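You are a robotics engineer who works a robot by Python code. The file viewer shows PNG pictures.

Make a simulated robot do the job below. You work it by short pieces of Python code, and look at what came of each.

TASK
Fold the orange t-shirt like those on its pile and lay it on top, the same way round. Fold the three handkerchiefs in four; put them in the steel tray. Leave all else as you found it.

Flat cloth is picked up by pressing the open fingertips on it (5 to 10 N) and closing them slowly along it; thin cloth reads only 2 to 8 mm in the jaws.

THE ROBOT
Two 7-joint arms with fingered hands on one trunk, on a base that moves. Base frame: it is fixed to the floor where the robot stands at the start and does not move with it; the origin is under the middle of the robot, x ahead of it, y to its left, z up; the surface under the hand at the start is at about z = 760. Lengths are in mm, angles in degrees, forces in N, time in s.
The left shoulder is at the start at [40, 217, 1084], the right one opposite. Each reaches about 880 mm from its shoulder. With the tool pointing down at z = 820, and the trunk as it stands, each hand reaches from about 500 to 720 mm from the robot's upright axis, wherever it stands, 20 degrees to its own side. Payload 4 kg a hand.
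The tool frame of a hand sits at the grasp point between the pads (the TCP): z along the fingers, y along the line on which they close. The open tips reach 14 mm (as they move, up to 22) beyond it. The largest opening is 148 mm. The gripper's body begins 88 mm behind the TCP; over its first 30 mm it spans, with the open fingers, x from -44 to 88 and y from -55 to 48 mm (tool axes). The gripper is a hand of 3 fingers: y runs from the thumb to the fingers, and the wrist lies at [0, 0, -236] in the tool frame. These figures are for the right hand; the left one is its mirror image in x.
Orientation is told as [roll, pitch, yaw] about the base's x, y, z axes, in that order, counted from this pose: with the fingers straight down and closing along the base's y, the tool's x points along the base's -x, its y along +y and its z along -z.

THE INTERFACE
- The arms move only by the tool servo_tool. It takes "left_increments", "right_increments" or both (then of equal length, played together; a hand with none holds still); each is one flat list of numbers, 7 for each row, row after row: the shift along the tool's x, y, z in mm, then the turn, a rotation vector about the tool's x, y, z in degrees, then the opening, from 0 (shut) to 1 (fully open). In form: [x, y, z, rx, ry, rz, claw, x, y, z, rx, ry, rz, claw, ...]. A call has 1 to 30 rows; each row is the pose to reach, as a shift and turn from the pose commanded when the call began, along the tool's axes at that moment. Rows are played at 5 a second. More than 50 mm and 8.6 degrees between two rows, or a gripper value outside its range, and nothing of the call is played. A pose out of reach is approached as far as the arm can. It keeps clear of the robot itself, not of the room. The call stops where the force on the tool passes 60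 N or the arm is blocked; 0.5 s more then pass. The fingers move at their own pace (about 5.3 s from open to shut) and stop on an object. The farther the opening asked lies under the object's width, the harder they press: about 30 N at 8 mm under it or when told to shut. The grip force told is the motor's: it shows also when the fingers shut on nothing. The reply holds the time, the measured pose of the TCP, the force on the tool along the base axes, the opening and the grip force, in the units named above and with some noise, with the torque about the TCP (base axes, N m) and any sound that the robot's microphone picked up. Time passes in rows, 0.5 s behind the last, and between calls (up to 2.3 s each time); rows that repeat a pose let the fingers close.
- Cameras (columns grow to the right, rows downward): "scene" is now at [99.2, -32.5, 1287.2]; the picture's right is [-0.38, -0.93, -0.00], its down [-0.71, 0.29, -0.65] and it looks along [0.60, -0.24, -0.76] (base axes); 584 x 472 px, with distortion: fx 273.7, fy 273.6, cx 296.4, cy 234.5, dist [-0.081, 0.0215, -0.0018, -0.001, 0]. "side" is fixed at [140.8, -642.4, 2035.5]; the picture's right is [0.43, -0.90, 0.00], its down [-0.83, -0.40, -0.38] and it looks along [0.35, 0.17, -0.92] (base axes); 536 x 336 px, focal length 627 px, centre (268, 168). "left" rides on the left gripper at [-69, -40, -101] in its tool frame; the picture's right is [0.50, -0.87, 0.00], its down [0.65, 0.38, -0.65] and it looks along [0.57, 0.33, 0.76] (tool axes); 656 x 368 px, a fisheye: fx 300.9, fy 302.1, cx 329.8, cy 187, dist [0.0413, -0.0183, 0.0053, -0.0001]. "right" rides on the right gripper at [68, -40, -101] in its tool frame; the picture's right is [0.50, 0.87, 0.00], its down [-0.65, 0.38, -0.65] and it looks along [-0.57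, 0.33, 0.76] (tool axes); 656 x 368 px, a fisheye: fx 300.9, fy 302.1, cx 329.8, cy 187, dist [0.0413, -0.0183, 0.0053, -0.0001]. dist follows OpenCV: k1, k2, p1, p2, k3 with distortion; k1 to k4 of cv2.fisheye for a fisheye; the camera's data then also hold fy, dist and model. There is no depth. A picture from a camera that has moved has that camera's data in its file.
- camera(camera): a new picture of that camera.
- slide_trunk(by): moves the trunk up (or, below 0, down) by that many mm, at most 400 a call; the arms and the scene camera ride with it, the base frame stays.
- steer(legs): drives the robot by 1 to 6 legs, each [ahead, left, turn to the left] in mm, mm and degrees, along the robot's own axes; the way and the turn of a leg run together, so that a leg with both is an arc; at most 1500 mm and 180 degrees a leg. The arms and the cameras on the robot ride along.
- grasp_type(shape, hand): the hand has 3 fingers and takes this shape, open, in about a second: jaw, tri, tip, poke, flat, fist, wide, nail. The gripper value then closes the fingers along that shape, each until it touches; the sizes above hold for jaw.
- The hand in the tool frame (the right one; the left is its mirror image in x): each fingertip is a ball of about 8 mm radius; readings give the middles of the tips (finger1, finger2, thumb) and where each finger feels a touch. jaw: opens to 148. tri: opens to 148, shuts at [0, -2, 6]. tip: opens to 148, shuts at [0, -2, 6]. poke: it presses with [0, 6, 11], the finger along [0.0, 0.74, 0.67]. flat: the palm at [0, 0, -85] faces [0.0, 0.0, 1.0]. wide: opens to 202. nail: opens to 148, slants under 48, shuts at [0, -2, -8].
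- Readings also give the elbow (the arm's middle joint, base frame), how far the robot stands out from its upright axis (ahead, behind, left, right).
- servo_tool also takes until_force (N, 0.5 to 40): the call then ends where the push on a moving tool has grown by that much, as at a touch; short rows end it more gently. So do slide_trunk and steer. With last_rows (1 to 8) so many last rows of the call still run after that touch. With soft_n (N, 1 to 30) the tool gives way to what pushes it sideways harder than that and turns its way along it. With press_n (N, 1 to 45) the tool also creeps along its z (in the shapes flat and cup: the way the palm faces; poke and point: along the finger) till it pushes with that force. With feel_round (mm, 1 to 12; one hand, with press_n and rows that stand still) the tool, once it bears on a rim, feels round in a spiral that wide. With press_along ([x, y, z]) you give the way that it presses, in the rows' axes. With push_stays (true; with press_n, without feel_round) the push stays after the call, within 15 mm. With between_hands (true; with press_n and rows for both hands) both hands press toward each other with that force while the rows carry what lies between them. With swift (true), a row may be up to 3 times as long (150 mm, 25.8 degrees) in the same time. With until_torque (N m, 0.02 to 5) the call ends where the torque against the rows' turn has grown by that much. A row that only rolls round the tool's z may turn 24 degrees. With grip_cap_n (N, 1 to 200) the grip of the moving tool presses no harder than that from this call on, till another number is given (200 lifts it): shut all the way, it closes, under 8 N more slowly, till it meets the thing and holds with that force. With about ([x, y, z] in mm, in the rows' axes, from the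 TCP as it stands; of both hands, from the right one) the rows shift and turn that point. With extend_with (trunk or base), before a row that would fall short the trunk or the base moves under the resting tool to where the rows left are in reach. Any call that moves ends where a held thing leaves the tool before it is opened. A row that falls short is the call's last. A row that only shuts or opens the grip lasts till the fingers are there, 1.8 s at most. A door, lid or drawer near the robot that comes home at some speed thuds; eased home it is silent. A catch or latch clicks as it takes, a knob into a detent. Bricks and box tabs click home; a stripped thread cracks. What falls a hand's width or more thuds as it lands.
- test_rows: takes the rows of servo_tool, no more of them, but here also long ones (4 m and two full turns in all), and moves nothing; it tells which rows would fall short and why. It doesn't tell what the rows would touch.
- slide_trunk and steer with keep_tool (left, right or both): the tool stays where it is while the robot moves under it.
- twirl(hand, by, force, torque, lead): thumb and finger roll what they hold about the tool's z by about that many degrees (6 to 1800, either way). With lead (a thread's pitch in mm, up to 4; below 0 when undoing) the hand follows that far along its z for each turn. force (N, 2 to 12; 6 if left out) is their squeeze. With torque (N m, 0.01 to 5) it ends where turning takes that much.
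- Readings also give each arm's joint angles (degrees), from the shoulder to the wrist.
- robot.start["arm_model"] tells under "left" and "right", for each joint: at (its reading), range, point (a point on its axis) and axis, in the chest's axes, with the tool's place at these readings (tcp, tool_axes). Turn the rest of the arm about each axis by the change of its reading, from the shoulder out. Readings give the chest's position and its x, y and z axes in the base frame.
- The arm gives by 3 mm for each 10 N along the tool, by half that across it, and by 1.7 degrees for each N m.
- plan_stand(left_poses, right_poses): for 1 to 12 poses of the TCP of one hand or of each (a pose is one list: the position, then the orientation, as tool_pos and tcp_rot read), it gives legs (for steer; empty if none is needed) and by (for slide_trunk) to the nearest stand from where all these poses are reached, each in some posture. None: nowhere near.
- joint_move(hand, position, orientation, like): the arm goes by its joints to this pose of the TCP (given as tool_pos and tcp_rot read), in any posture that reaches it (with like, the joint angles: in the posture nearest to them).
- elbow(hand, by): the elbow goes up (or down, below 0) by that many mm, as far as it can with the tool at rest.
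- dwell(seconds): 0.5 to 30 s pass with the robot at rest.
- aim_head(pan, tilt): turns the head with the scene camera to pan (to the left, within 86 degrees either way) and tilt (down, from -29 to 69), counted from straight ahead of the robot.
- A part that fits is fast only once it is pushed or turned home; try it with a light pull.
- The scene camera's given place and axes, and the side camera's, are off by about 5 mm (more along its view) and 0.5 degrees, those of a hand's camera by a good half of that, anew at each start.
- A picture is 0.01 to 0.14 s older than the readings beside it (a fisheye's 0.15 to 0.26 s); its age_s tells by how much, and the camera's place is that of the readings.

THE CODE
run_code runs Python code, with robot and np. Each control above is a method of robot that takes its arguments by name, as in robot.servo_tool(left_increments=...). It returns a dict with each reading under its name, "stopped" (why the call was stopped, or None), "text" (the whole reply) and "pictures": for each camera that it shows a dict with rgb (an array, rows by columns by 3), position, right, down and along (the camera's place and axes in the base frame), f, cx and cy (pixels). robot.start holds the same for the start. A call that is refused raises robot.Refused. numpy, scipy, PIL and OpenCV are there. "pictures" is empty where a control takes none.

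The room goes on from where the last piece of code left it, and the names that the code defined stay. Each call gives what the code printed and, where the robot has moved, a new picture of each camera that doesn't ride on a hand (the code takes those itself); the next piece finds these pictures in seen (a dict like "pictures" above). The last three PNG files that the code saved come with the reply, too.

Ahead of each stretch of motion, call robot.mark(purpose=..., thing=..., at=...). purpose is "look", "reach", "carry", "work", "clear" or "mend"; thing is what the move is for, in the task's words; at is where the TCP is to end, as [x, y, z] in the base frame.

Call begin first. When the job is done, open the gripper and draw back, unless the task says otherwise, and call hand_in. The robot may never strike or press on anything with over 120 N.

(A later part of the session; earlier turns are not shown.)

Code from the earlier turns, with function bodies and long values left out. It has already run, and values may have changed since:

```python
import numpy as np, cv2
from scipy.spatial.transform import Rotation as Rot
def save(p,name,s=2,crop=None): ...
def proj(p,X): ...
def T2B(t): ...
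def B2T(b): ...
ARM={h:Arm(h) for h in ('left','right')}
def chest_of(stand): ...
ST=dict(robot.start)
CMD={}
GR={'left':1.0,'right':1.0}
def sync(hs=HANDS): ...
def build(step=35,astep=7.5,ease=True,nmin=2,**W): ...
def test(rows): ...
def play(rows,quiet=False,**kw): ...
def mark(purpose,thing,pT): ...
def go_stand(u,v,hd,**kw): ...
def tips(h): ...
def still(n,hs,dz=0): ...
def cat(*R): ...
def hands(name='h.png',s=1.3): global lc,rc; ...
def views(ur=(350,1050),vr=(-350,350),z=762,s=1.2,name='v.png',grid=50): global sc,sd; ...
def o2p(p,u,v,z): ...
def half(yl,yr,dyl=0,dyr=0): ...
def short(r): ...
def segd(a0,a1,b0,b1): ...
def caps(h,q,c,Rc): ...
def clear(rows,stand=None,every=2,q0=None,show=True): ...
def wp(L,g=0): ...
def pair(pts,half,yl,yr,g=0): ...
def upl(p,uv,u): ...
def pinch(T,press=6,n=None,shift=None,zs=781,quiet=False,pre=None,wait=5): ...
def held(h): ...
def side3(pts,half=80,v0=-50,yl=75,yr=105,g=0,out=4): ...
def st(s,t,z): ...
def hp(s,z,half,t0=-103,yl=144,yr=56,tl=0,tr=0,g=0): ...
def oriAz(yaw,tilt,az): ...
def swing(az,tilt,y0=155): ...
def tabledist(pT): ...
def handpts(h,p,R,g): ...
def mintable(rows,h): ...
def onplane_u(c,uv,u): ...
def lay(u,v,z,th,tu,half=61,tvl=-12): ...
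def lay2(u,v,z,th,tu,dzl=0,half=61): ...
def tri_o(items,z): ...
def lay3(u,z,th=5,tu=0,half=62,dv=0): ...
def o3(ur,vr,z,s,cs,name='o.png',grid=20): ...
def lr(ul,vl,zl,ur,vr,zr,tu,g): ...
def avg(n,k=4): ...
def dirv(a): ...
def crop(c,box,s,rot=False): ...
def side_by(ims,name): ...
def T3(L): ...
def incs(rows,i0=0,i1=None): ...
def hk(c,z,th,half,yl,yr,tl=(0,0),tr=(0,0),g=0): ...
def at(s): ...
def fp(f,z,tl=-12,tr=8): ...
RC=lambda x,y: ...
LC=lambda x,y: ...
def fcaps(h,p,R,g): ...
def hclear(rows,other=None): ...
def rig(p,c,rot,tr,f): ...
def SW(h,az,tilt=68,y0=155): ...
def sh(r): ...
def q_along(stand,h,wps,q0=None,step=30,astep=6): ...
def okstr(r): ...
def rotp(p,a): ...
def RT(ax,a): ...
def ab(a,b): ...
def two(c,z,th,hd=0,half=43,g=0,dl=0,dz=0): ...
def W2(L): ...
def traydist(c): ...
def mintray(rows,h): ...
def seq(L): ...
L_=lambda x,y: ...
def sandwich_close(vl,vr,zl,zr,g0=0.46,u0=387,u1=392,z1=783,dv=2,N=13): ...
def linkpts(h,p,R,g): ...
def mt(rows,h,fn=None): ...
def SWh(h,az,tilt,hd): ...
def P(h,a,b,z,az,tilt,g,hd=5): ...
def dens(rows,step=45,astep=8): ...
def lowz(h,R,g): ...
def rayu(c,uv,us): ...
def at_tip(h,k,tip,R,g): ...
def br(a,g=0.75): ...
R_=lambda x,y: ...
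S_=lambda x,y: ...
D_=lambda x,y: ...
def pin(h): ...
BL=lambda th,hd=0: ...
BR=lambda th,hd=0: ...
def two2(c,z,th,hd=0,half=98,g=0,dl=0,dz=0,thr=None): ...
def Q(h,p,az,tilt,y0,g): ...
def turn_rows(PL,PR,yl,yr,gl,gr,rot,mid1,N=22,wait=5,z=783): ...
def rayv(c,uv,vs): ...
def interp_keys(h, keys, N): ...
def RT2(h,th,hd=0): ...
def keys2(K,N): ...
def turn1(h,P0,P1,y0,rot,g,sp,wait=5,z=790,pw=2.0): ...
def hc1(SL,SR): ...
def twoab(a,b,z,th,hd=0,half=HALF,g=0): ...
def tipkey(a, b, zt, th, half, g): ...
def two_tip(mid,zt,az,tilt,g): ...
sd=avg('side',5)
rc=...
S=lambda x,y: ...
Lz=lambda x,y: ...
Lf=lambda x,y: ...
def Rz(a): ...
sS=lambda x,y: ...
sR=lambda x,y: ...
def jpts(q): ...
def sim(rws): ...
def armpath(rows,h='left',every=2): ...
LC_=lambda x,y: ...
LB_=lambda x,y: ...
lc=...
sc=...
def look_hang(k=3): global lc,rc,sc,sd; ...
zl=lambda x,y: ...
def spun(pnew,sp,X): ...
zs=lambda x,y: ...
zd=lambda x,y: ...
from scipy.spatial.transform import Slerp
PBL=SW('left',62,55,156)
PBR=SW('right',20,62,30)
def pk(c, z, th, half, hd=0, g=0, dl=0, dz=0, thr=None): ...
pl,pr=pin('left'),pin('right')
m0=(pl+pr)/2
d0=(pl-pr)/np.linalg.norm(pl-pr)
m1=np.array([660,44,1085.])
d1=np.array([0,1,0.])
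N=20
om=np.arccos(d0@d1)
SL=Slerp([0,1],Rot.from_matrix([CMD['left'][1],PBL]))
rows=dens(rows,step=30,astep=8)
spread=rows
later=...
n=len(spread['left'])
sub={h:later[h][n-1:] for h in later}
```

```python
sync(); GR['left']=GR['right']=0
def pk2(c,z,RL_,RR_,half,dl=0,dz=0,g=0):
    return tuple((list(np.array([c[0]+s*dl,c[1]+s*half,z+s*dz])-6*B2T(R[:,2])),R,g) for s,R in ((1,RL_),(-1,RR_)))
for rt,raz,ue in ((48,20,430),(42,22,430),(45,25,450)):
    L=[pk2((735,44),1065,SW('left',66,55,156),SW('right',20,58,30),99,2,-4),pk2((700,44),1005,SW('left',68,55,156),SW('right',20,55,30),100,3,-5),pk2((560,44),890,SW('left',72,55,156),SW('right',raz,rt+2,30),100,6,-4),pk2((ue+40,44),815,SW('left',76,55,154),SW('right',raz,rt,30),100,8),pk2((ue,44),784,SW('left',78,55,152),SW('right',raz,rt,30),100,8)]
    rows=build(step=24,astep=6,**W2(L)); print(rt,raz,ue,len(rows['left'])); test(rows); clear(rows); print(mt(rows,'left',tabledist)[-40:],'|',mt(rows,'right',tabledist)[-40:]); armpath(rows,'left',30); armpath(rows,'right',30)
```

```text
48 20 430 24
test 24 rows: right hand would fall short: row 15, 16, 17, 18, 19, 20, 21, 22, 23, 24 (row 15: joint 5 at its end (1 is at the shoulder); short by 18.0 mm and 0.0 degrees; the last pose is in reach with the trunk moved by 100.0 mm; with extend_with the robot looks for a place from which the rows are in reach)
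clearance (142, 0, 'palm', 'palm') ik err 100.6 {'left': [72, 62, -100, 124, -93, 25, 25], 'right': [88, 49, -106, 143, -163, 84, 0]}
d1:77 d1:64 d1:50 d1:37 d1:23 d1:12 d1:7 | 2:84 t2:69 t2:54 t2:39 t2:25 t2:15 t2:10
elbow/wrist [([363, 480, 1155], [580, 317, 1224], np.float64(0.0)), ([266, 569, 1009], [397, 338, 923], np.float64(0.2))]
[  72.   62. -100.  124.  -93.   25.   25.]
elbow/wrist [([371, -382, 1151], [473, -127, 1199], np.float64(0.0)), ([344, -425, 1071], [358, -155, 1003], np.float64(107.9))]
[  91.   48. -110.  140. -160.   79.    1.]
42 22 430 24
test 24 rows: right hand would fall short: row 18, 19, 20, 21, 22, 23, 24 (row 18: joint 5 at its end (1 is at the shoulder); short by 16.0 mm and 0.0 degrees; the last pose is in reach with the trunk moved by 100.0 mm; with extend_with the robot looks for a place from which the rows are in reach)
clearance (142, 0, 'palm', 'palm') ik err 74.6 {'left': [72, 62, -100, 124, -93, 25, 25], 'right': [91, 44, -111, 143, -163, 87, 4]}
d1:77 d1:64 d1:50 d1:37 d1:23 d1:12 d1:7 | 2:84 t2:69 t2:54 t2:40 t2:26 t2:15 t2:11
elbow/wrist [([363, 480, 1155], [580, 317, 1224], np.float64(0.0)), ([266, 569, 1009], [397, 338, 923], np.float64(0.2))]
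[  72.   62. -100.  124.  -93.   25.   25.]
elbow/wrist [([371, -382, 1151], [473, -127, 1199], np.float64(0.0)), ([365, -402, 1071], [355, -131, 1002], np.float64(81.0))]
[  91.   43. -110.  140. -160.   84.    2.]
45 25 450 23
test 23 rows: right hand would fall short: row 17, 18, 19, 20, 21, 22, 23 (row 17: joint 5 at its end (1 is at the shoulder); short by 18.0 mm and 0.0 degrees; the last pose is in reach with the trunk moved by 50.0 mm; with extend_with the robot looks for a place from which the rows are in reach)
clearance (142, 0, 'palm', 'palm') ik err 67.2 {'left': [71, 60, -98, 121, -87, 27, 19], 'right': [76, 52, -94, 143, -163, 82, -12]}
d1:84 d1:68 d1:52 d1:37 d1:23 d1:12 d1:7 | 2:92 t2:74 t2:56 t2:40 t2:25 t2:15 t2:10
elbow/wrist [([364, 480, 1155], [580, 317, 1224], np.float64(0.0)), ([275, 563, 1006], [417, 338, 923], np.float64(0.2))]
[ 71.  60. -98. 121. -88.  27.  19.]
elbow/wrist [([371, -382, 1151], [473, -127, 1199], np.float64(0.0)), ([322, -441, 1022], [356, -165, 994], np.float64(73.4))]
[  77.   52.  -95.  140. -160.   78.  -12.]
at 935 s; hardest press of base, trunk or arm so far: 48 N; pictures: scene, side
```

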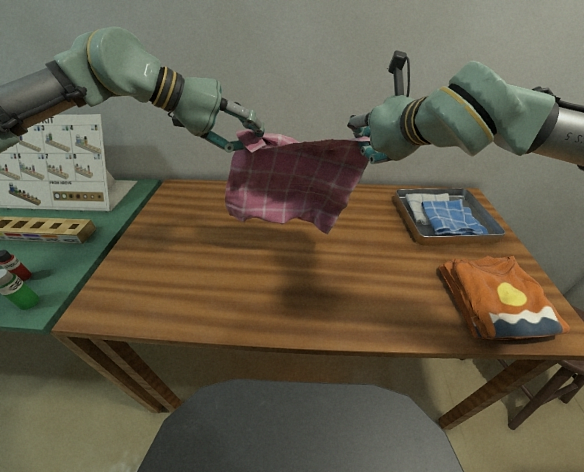

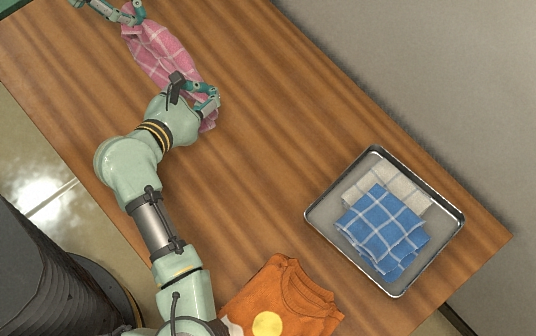

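```python
L=[pk2((730,44),1072,SW('left',66,55,156),SW('right',20,58,30),99,2,-5),pk2((722,44),1030,SW('left',68,55,156),SW('right',20,56,30),100,3,-7),pk2((660,44),965,SW('left',70,55,156),SW('right',22,52,30),100,4,-7),pk2((600,44),905,SW('left',72,55,156),SW('right',24,48,30),100,5,-6)]
rows=build(step=18,astep=6,**W2(L)); print(len(rows['left'])); clear(rows)
if test(rows):
    mark('work','pink handkerchief',[440,148,788])
    r=play(rows)
    look_hang(2)
    o3((480,820),(-140,240),765,2.1,[sc,sd],'o.png',20)
```

```text
19
clearance (142, 0, 'palm', 'palm') ik err 0.5 {'left': [84, 50, -89, 98, -75, 46, 15], 'right': [92, 43, -93, 126, -156, 77, -12]}
test 19 rows: every row is in reach
  | left joints allow a turn about the tool's z of: [180.0, -220.0]
  | right joints allow a turn about the tool's z of: [200.0, -210.0]
  | hardest press of base, trunk or arm so far: 48 N
L T [603.2 148.7 902.3] yaw 93.8 zT [ 0.25 -0.78 -0.57] F [-0.1 -1.2 -1.7] w 12.0 gf 30.4 q [86, 50, -90, 99, -74, 45, 15]
R T [590.9 -58.3 915. ] yaw -177.0 zT [ 0.68  0.3  -0.67] F [-0.  -4.2 -3. ] w 8.8 gf 29.9 q [92, 44, -92, 127, -156, 78, -12]
t 939.0 stand [  40.7   44.2   -0.1 1073.8]
at 939 s; hardest press of base, trunk or arm so far: 48 N; pictures: scene, side, o.png
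```

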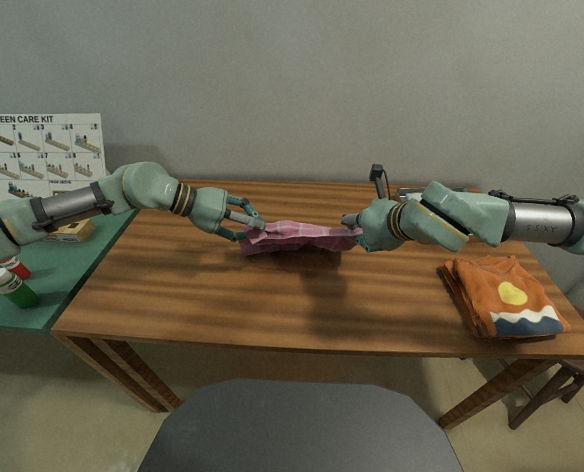

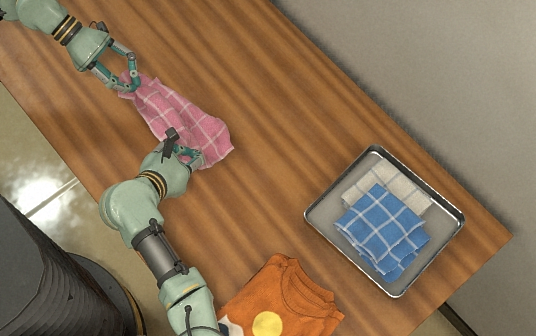

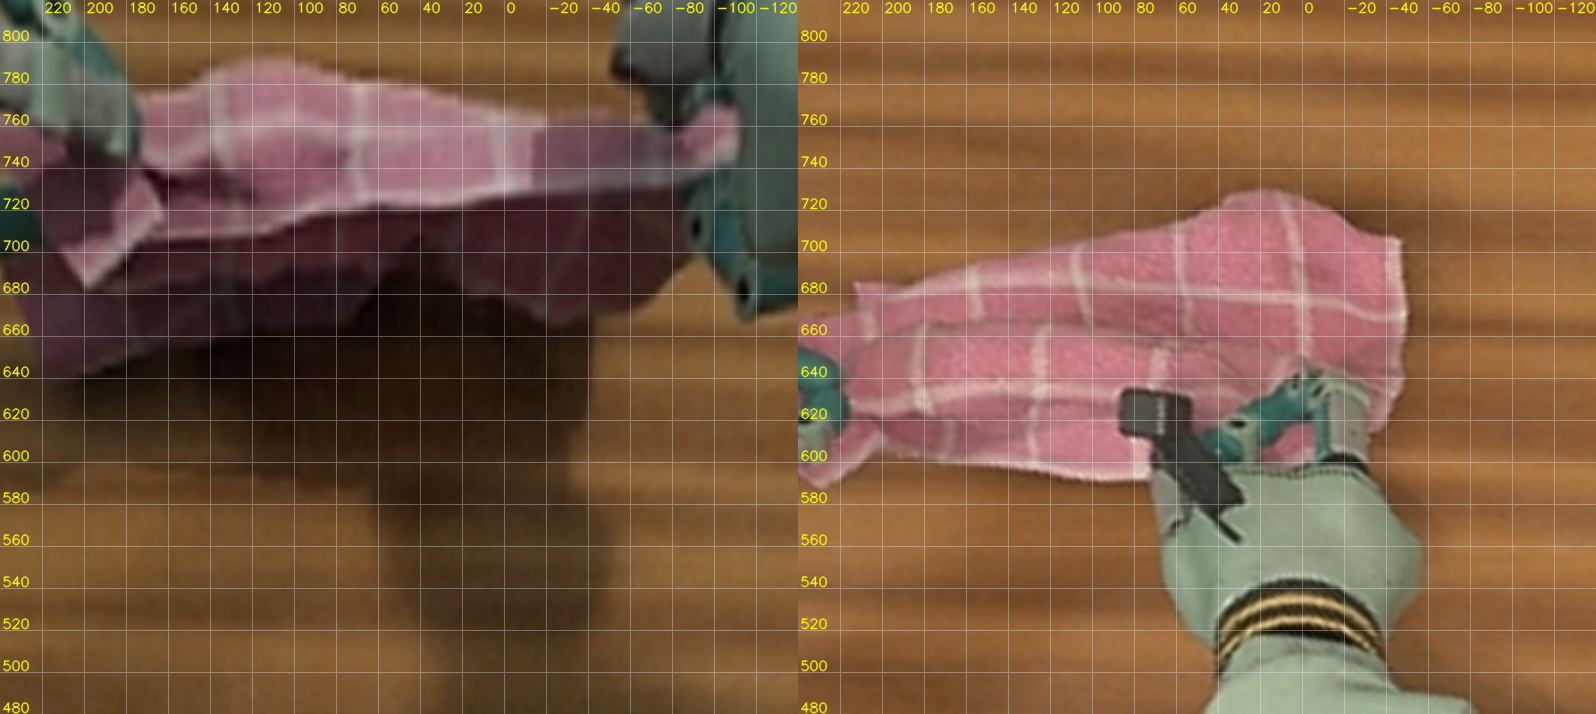

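```python
look_hang(4)
side_by([br(crop(sc,(225,200,385,280),6.5),0.5),br(crop(sd,(110,60,250,180),6),0.7)],'z.png')
save(br(np.hstack([lc['rgb'],rc['rgb']]),0.6),'h.png',1.5)
```

```text
at 939 s; hardest press of base, trunk or arm so far: 48 N; pictures: z.png, h.png
```

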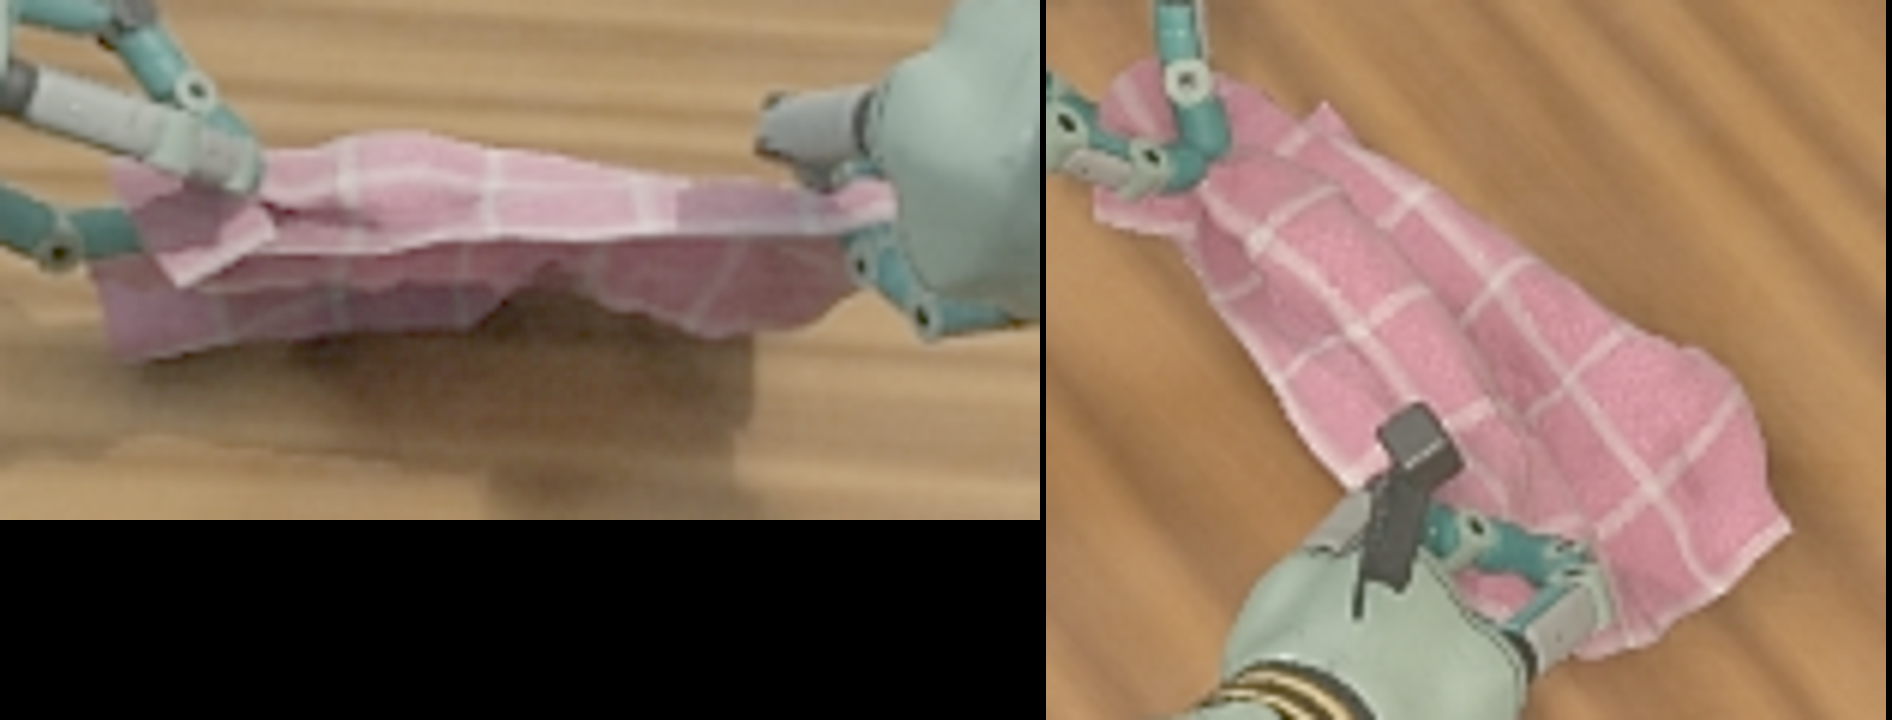

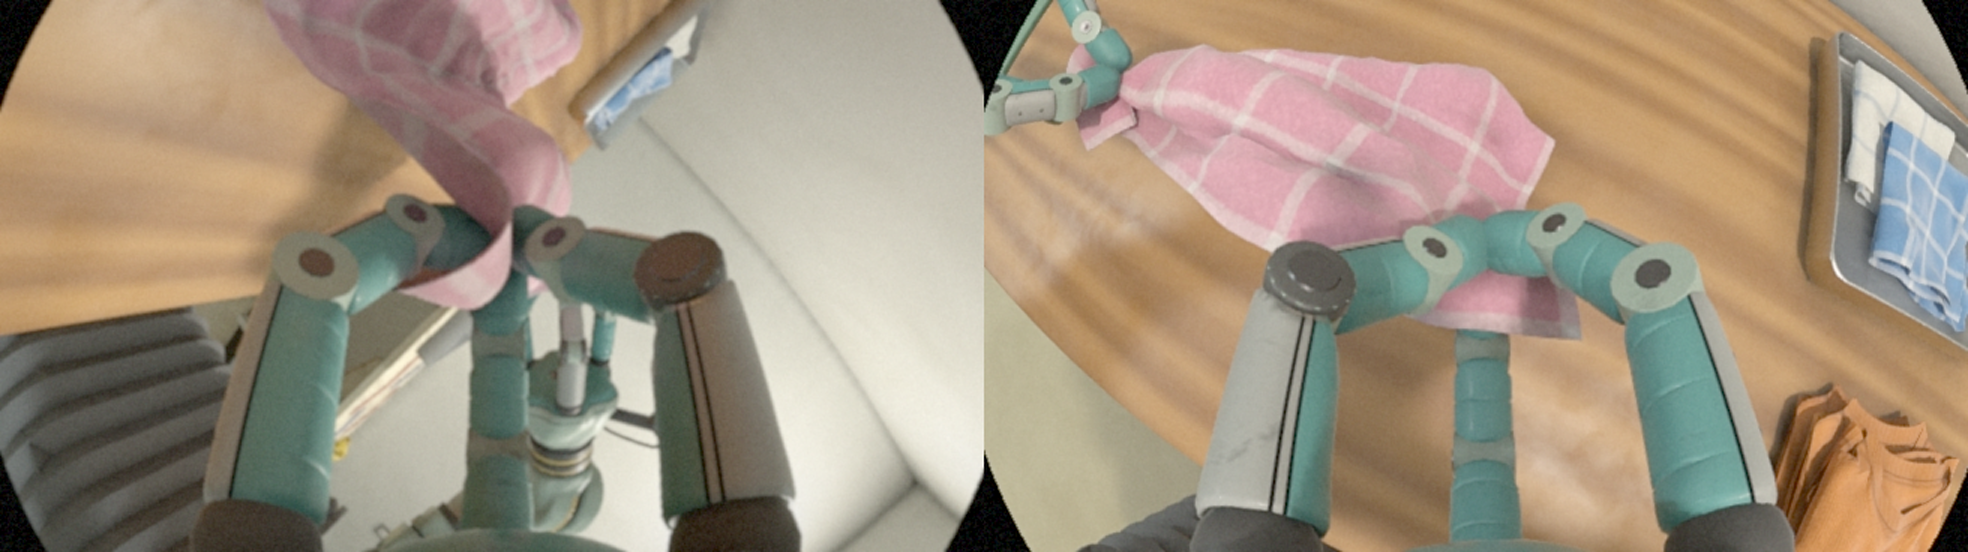

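```python
sync(); GR['left']=GR['right']=0
def LA(az,tilt,th=0): return RT([0,1,0],th)@SW('left',az,tilt,156)
def RA(az,tilt,th=0): return RT([0,1,0],th)@SW('right',az,tilt,30)
def ikerr(L,stand,q0=None):
    c,Rc=chest_of(stand); out={}
    for j,h in enumerate(('left','right')):
        q=np.array(ST[h+'_joint angles'],float); A=ARM[h]; es=[]; prev=None
        for x in L:
            p,R=T2B(np.array(x[j][0])),x[j][1]
            steps=[1.0] if prev is None else np.linspace(0.25,1,4)
            for f in steps:
                pp=p if prev is None else prev[0]+(p-prev[0])*f
                RR_=R if prev is None else prev[1]@Rot.from_rotvec(Rot.from_matrix(prev[1].T@R).as_rotvec()*f).as_matrix()
                q,e=A.ik(Rc.T@(pp-c),Rc.T@RR_,q)
            prev=(p,R); es.append((round(e),int(q[3]),int(q[4])))
        out[h]=es
    return out
Lp=[pk2((490,44),1060,LA(70,55,10),RA(24,50,10),100,0,-8),pk2((372,44),1040,LA(68,55,25),RA(24,55,28),100,0,-8),pk2((368,44),905,LA(68,55,25),RA(24,55,28),100,0,-8),pk2((500,44),860,LA(66,55,30),RA(22,58,32),100,-4,-6),pk2((640,44),862,LA(62,55,22),RA(20,60,25),100,-7,-4),pk2((545,44),875,LA(75,55,8),RA(22,55,8),100,0,-7),pk2((450,44),797,LA(90,52,0),RA(28,48,0),100,8,0)]
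for su in (-50,-70,-90,-110):
    print(su,ikerr(Lp,(su,44,0,1076)))
```

```text
-50 {'left': [(0, 96, -69), (0, 117, -68), (0, 121, -76), (0, 87, -65), (0, 49, -64), (0, 81, -65), (0, 93, -68)], 'right': [(0, 115, -122), (0, 129, -110), (2, 140, -131), (0, 111, -127), (0, 81, -124), (0, 117, -154), (44, 129, -160)]}
-70 {'left': [(0, 91, -69), (0, 113, -67), (0, 117, -74), (0, 81, -65), (0, 36, -64), (0, 75, -64), (0, 88, -67)], 'right': [(0, 111, -122), (0, 125, -111), (0, 136, -130), (0, 106, -125), (0, 75, -122), (0, 112, -152), (36, 126, -160)]}
-90 {'left': [(0, 86, -68), (0, 108, -67), (0, 112, -72), (0, 74, -64), (4, 10, -64), (0, 67, -63), (0, 82, -65)], 'right': [(0, 107, -121), (0, 122, -111), (0, 132, -129), (0, 101, -123), (0, 68, -119), (0, 107, -149), (30, 123, -160)]}
-110 {'left': [(0, 80, -68), (0, 103, -66), (0, 108, -70), (0, 67, -63), (22, 21, -58), (0, 60, -57), (0, 76, -60)], 'right': [(0, 102, -120), (0, 118, -111), (0, 128, -128), (0, 96, -121), (0, 59, -115), (0, 102, -146), (23, 119, -160)]}
at 939 s; hardest press of base, trunk or arm so far: 48 N; pictures: none, as the robot has not moved
```

```python
for su,cz,raz,rt in ((-70,1076,25,32),(-70,1076,32,36),(-70,1176,24,44),(-70,1176,24,38),(-70,1136,26,38),(-80,1176,22,48)):
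    Lp[-1]=pk2((450,44),797,LA(90,52,0),RA(raz,rt,0),100,8,0); Lp[-2]=pk2((545,44),875,LA(75,55,8),RA(22,52,8),100,0,-7)
    print(su,cz,raz,rt,ikerr(Lp,(su,44,0,cz)))
```

```text
-70 1076 25 32 {'left': [(0, 91, -69), (0, 113, -67), (0, 117, -74), (0, 81, -65), (0, 36, -64), (0, 75, -64), (0, 88, -67)], 'right': [(0, 111, -122), (0, 125, -111), (0, 136, -130), (0, 106, -125), (0, 75, -122), (0, 110, -147), (0, 123, -151)]}
-70 1076 32 36 {'left': [(0, 91, -69), (0, 113, -67), (0, 117, -74), (0, 81, -65), (0, 36, -64), (0, 75, -64), (0, 88, -67)], 'right': [(0, 111, -122), (0, 125, -111), (0, 136, -130), (0, 106, -125), (0, 75, -122), (0, 110, -147), (0, 124, -152)]}
-70 1176 24 44 {'left': [(0, 95, -70), (0, 116, -72), (0, 113, -76), (0, 74, -64), (1, 10, -62), (0, 67, -62), (0, 77, -65)], 'right': [(0, 118, -134), (0, 134, -125), (0, 135, -148), (0, 103, -133), (0, 70, -125), (0, 106, -159), (56, 114, -160)]}
-70 1176 24 38 {'left': [(0, 95, -70), (0, 116, -72), (0, 113, -76), (0, 74, -64), (1, 10, -62), (0, 67, -62), (0, 77, -65)], 'right': [(0, 118, -134), (0, 134, -125), (0, 135, -148), (0, 103, -133), (0, 70, -125), (0, 106, -159), (36, 114, -160)]}
-70 1136 26 38 {'left': [(0, 95, -70), (0, 115, -70), (0, 115, -76), (0, 78, -64), (0, 28, -63), (0, 71, -63), (0, 82, -66)], 'right': [(0, 116, -129), (0, 131, -118), (0, 136, -141), (0, 105, -130), (0, 73, -124), (0, 108, -154), (23, 120, -160)]}
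-80 1176 22 48 {'left': [(0, 93, -70), (0, 114, -71), (0, 111, -75), (0, 71, -63), (10, 6, -59), (52, 6, -62), (74, 6, -70)], 'right': [(0, 116, -133), (0, 132, -124), (0, 133, -146), (0, 100, -132), (0, 67, -123), (0, 104, -157), (69, 112, -160)]}
at 939 s; hardest press of base, trunk or arm so far: 48 N; pictures: none, as the robot has not moved
```

```python
mark('mend','pink handkerchief',[368,148,900])
rows=build(step=22,astep=6,**W2([pk2((605,44),985,LA(71,55,5),RA(24,50,5),100,2,-7),pk2((590,44),1055,LA(70,55,10),RA(24,50,10),100,0,-8)]))
if test(rows):
    r=play(rows,quiet=True)
    go_stand(-70,44,0)
    sync(); GR['left']=GR['right']=0
    rows=build(step=20,astep=6,**W2([pk2((385,44),1045,LA(68,55,22),RA(24,55,25),100,0,-8),pk2((358,44),990,LA(68,55,25),RA(24,55,28),100,0,-8),pk2((362,44),905,LA(68,55,25),RA(24,55,28),100,0,-8)]))
    clear(rows)
    if test(rows):
        r=play(rows)
        look_hang(1)
        save(br(np.hstack([lc['rgb'],rc['rgb']]),0.6),'h.png',1.5)
```

```text
test 10 rows: every row is in reach
  | hardest press of base, trunk or arm so far: 48 N
L T [ 477.8  148.5 1050.3] yaw 95.1 zT [ 0.17 -0.77 -0.62] F [ 0.1 -0.8 -0.9] w 12.0 gf 30.4 q [103, 48, -88, 94, -70, 66, 24]
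R T [ 475.6  -56.6 1067.4] yaw 179.8 zT [ 0.58  0.31 -0.75] F [ 0.  -4.  -2.8] w 8.8 gf 29.9 q [111, 41, -84, 115, -124, 87, -29]
t 943.9 stand [ -70.4   39.6    0.2 1077.6]
clearance (148, 0, 'palm', 'palm') ik err 0.1 {'left': [91, 57, -96, 118, -75, 50, 42], 'right': [96, 46, -88, 137, -132, 85, -9]}
test 15 rows: every row is in reach
  | left joints allow a turn about the tool's z of: [210.0, -170.0]
  | right joints allow a turn about the tool's z of: [220.0, -200.0]
  | hardest press of base, trunk or arm so far: 48 N
L T [361.7 148.7 900.9] yaw 97.2 zT [ 0.03 -0.76 -0.65] F [-0.9 -0.7 -0.9] w 12.0 gf 30.0 q [91, 58, -95, 118, -75, 51, 42]
R T [359.5 -57.9 918.3] yaw 172.8 zT [ 0.39  0.33 -0.86] F [-0.1 -2.5 -2.5] w 8.8 gf 30.3 q [96, 46, -87, 138, -132, 87, -8]
t 947.7 stand [ -70.3   39.7    0.2 1077.4]
at 949 s; hardest press of base, trunk or arm so far: 48 N; pictures: scene, side, h.png
```

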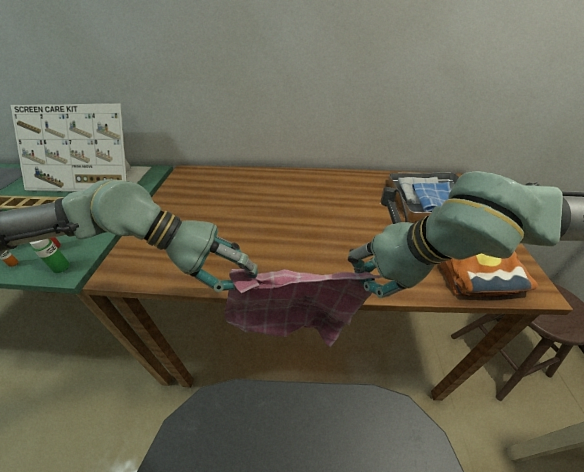

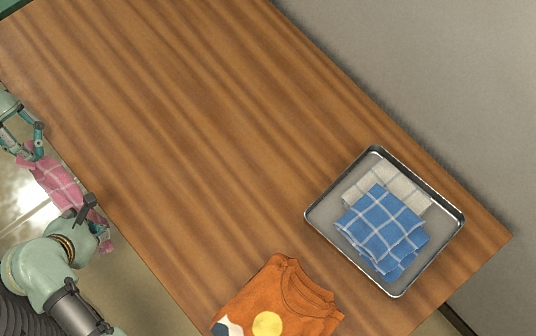

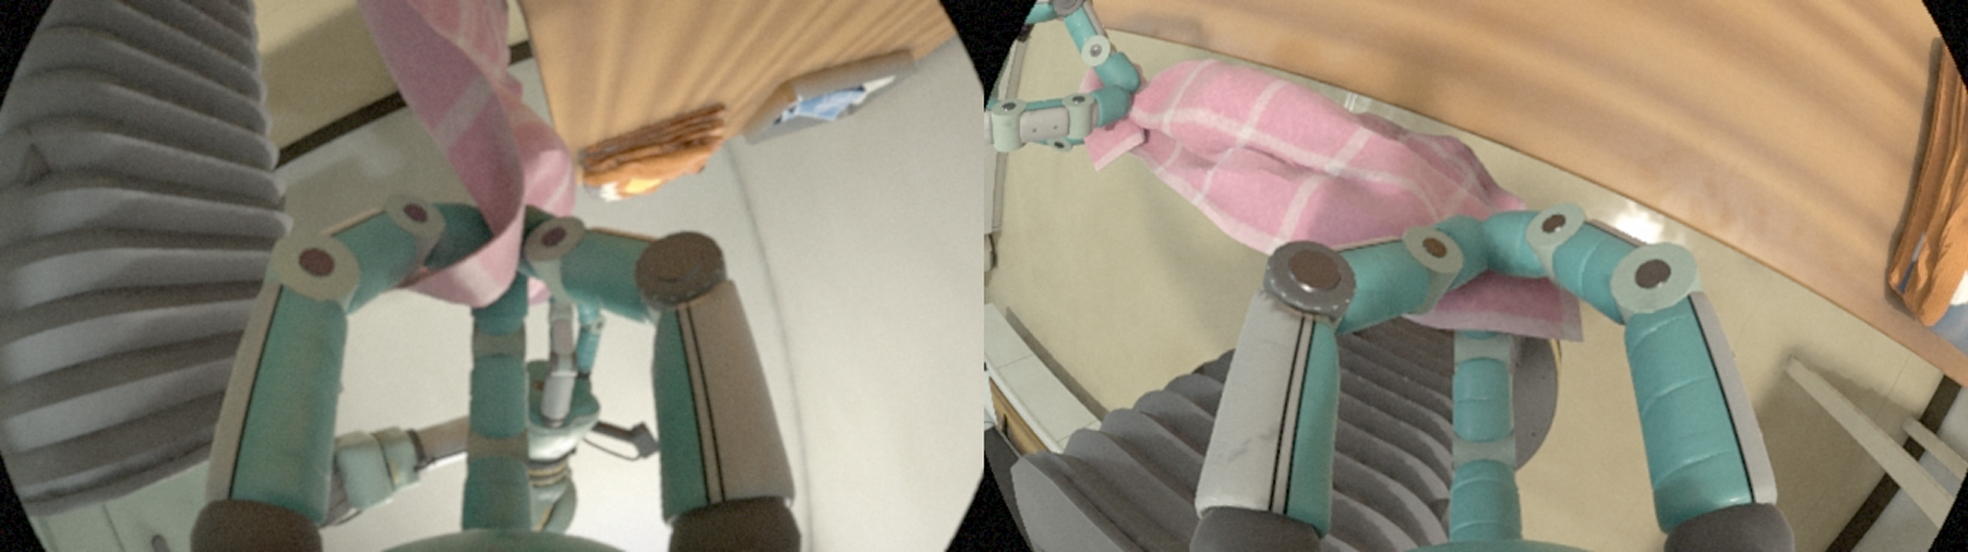

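```python
rows=build(step=16,astep=6,**W2([pk2((425,44),872,LA(67,55,28),RA(23,56,30),101,-2,-7),pk2((505,44),852,LA(66,55,30),RA(22,58,32),101.5,-6,-5),pk2((635,44),858,LA(62,55,22),RA(20,60,25),101.5,-8,-4)]))
print(len(rows['left'])); clear(rows)
if test(rows):
    mark('work','pink handkerchief',[627,150,858])
    r=play(rows)
    look_hang(3)
    save(br(np.hstack([lc['rgb'],rc['rgb']]),0.6),'h.png',1.5)
    o3((360,720),(-140,250),762,2.1,[sc,sd],'o.png',20)
```

```text
21
clearance (147, 20, 'palm', 'palm') ik err 0.4 {'left': [85, 21, -93, 36, -66, 79, -6], 'right': [86, 28, -88, 75, -124, 64, -41]}
test 21 rows: every row is in reach
  | left joints allow a turn about the tool's z of: [170.0, -180.0]
  | right joints allow a turn about the tool's z of: [240.0, -140.0]
  | hardest press of base, trunk or arm so far: 48 N
L T [627.4 149.4 857.9] yaw 102.9 zT [ 0.14 -0.72 -0.68] F [-0.6 -1.1 -1.6] w 12.0 gf 30.2 q [85, 22, -92, 39, -66, 78, -4]
R T [640.  -59.7 866.2] yaw 172.1 zT [ 0.53  0.3  -0.8 ] F [-0.1 -3.1 -2.6] w 8.9 gf 30.1 q [87, 28, -89, 77, -124, 64, -39]
t 953.8 stand [ -70.3   39.7    0.2 1076.8]
at 954 s; hardest press of base, trunk or arm so far: 48 N; pictures: scene, side, h.png, o.png
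```

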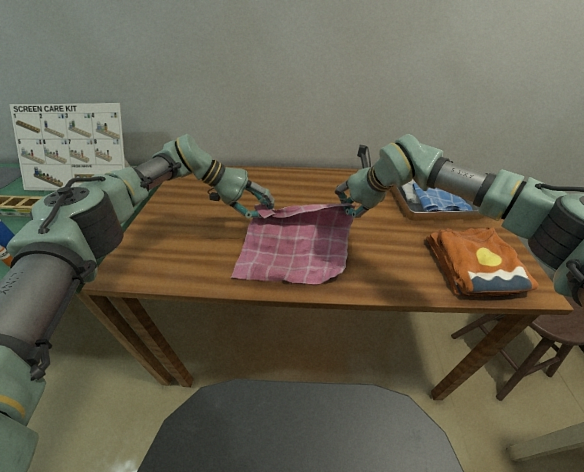

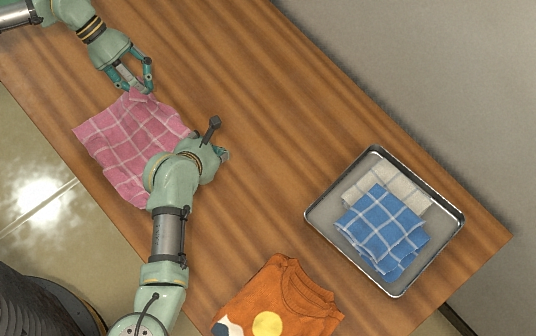

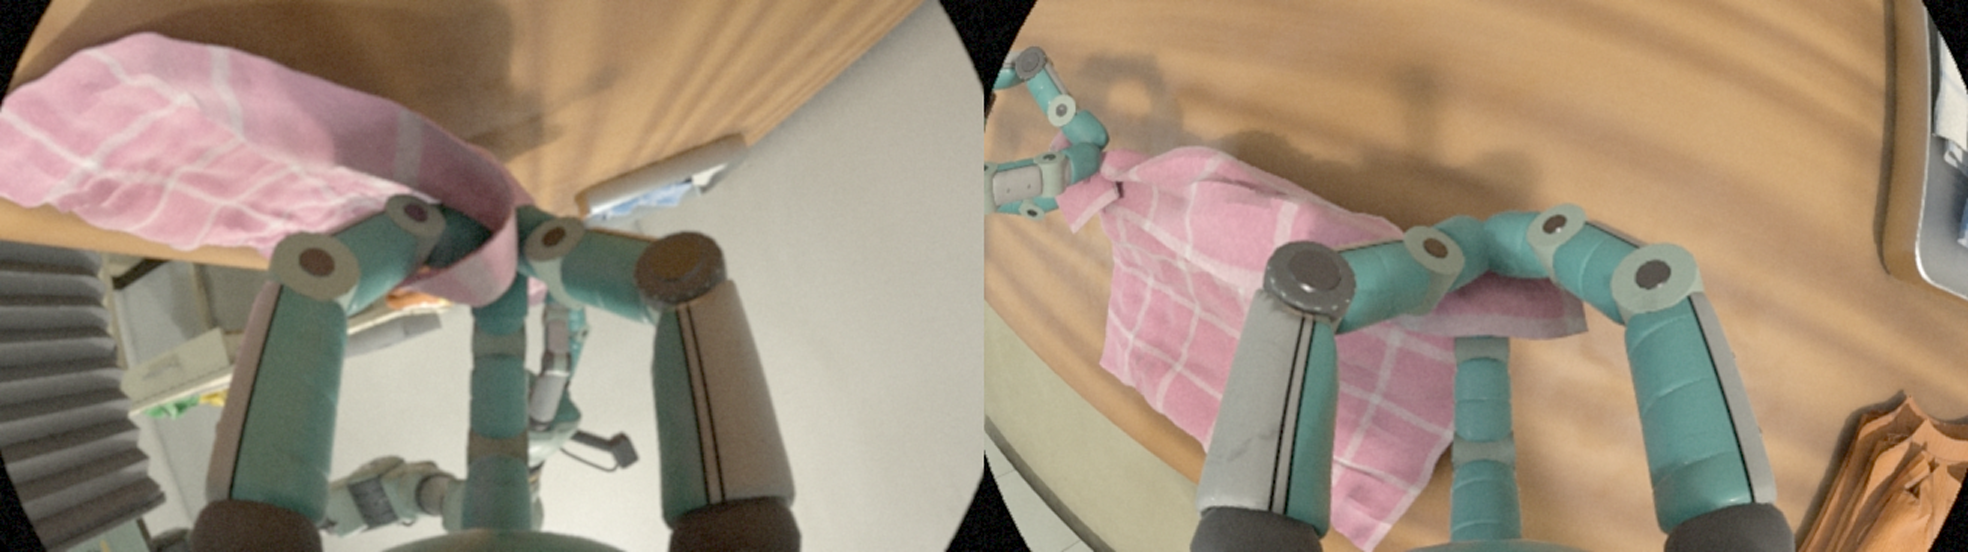

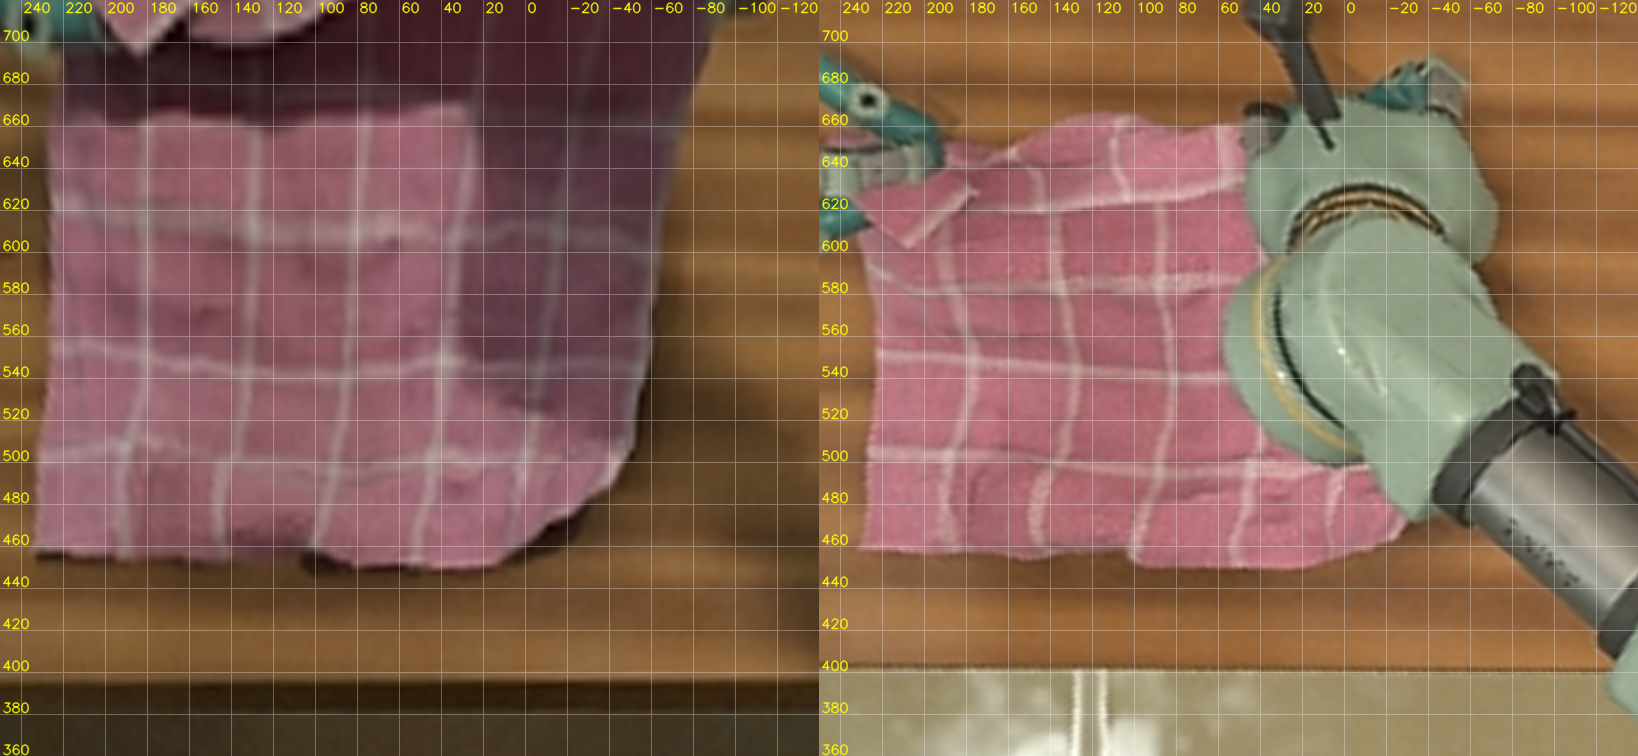

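```python
print('near right corner',T3([(sc,np.ravel(proj(sc,T2B([490,-44,762])))),(rc,((1368-984)/1.5,550/1.5))]))
side_by([br(crop(sc,(290,230,370,295),10),0.6),br(crop(rc,(200,250,340,368),6),0.6)],'y.png')
sync(); GR['left']=GR['right']=0
L=[pk2((592,58),862,LA(70,55,12),RA(21,55,14),101.5,-1,-7),pk2((555,70),855,LA(77,54,6),RA(23,48,6),102,2,-7),pk2((522,79),833,LA(85,53,2),RA(25,42,2),102,5,-5),pk2((503,83),808,LA(90,52,0),RA(26,38,0),102,8,-2)]
rows=build(step=12,astep=5,**W2(L)); print(len(rows['left'])); clear(rows)
if test(rows):
    mark('work','pink handkerchief',[511,190,810])
    r=play(rows)
    look_hang(3)
    save(br(np.hstack([lc['rgb'],rc['rgb']]),0.6),'h.png',1.5)
    o3((400,660),(-100,280),765,2.4,[sc,sd],'o.png',20)
```

```text
near right corner (array([462., -40., 795.]), [1.3, 1.3])
17
clearance (148, 0, 'palm', 'palm') ik err 0.5 {'left': [76, 41, -87, 69, -66, 73, -34], 'right': [85, 34, -98, 114, -154, 74, -14]}
test 17 rows: every row is in reach
  | left joints allow a turn about the tool's z of: [140.0, -240.0]
  | right joints allow a turn about the tool's z of: [210.0, -210.0]
  | hardest press of base, trunk or arm so far: 48 N
L T [510.5 190.1 809.5] yaw 74.7 zT [-0.   -0.79 -0.62] F [ 0.5 -1.2 -2.1] w 12.0 gf 30.1 q [76, 42, -87, 70, -66, 73, -34]
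R T [491.6 -19.7 815.5] yaw -178.8 zT [ 0.55  0.27 -0.79] F [-0.1 -3.3 -2.5] w 8.9 gf 30.3 q [85, 34, -97, 115, -154, 75, -15]
t 958.6 stand [ -70.3   39.7    0.2 1076.8]
at 959 s; hardest press of base, trunk or arm so far: 48 N; pictures: scene, side, y.png, h.png, o.png
```

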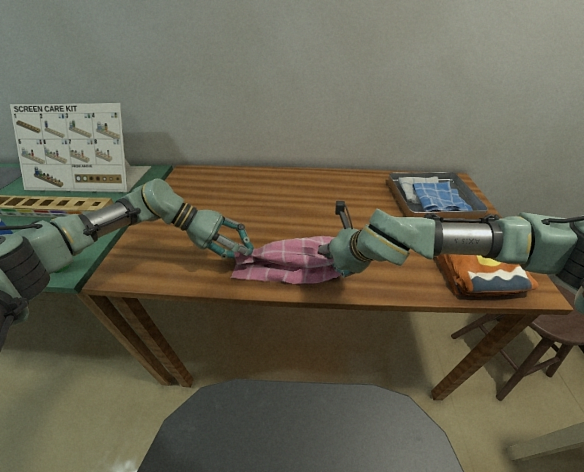

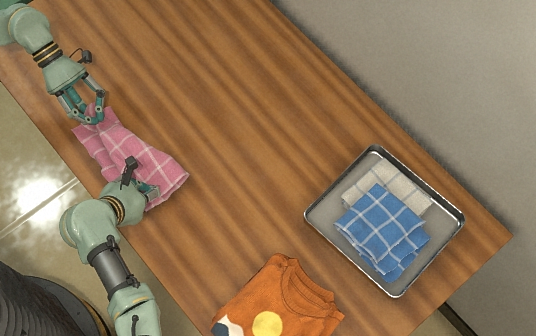

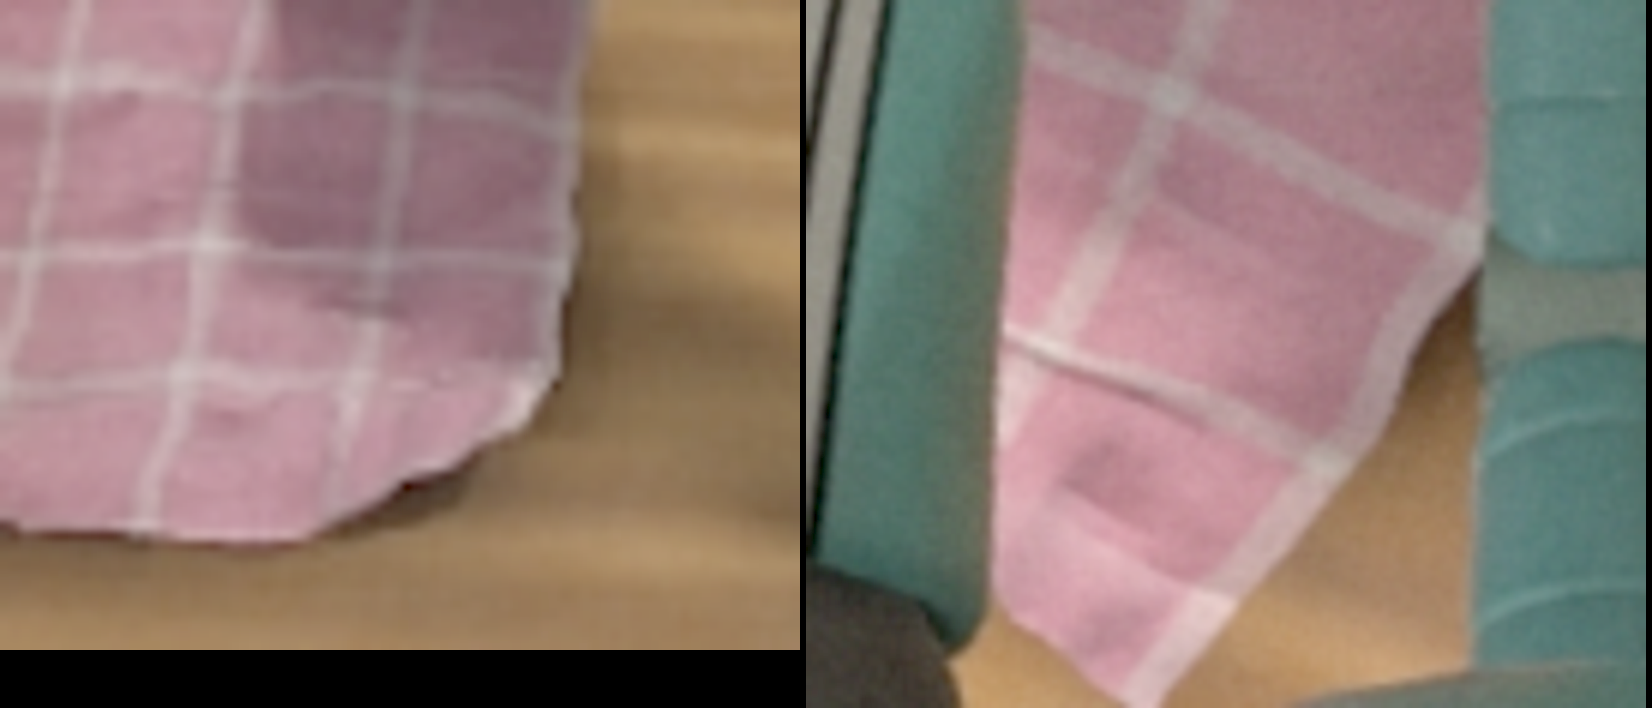

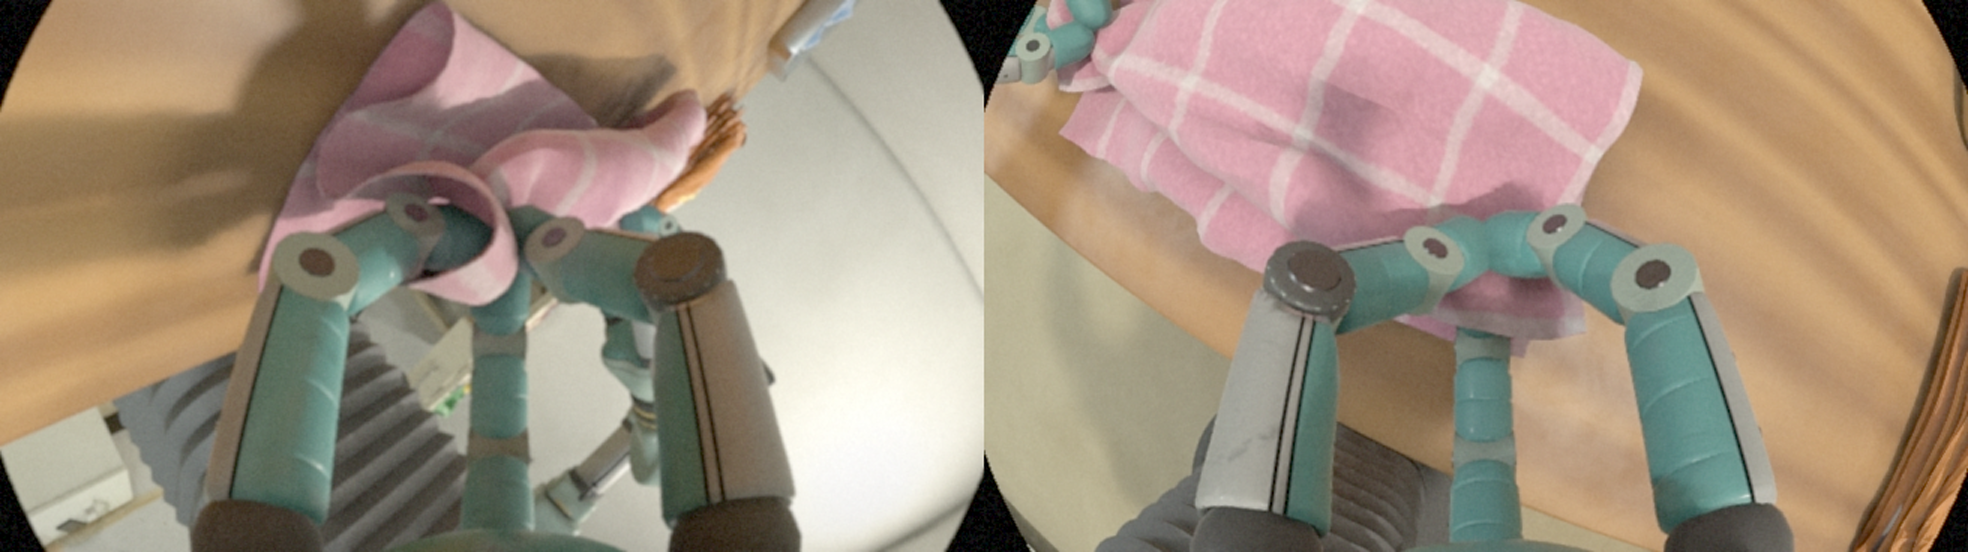

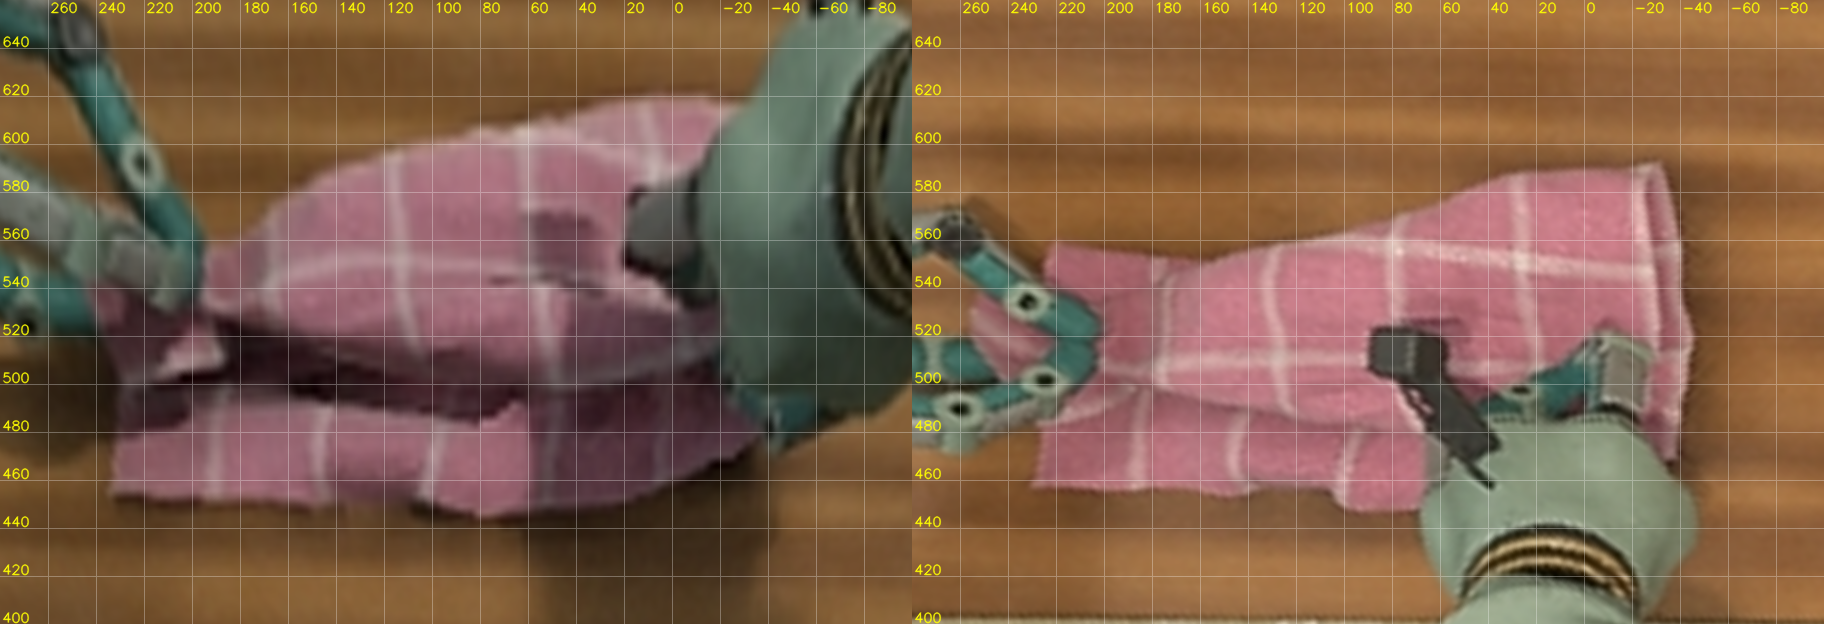

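```python
look_hang(5)
side_by([br(crop(sc,(215,225,305,295),11),0.5),br(crop(sd,(60,85,150,175),9),0.6)],'z.png')
side_by([br(crop(lc,(150,0,480,230),3.4),0.6),br(crop(rc,(0,0,200,180),4),0.6)],'h.png')
print(tips('left').round(0),tips('right').round(0))
```

```text
[[510. 194. 802.]
 [506. 184. 812.]
 [518. 185. 809.]] [[498. -22. 816.]
 [488. -21. 808.]
 [492. -13. 816.]]
at 959 s; hardest press of base, trunk or arm so far: 48 N; pictures: z.png, h.png
```

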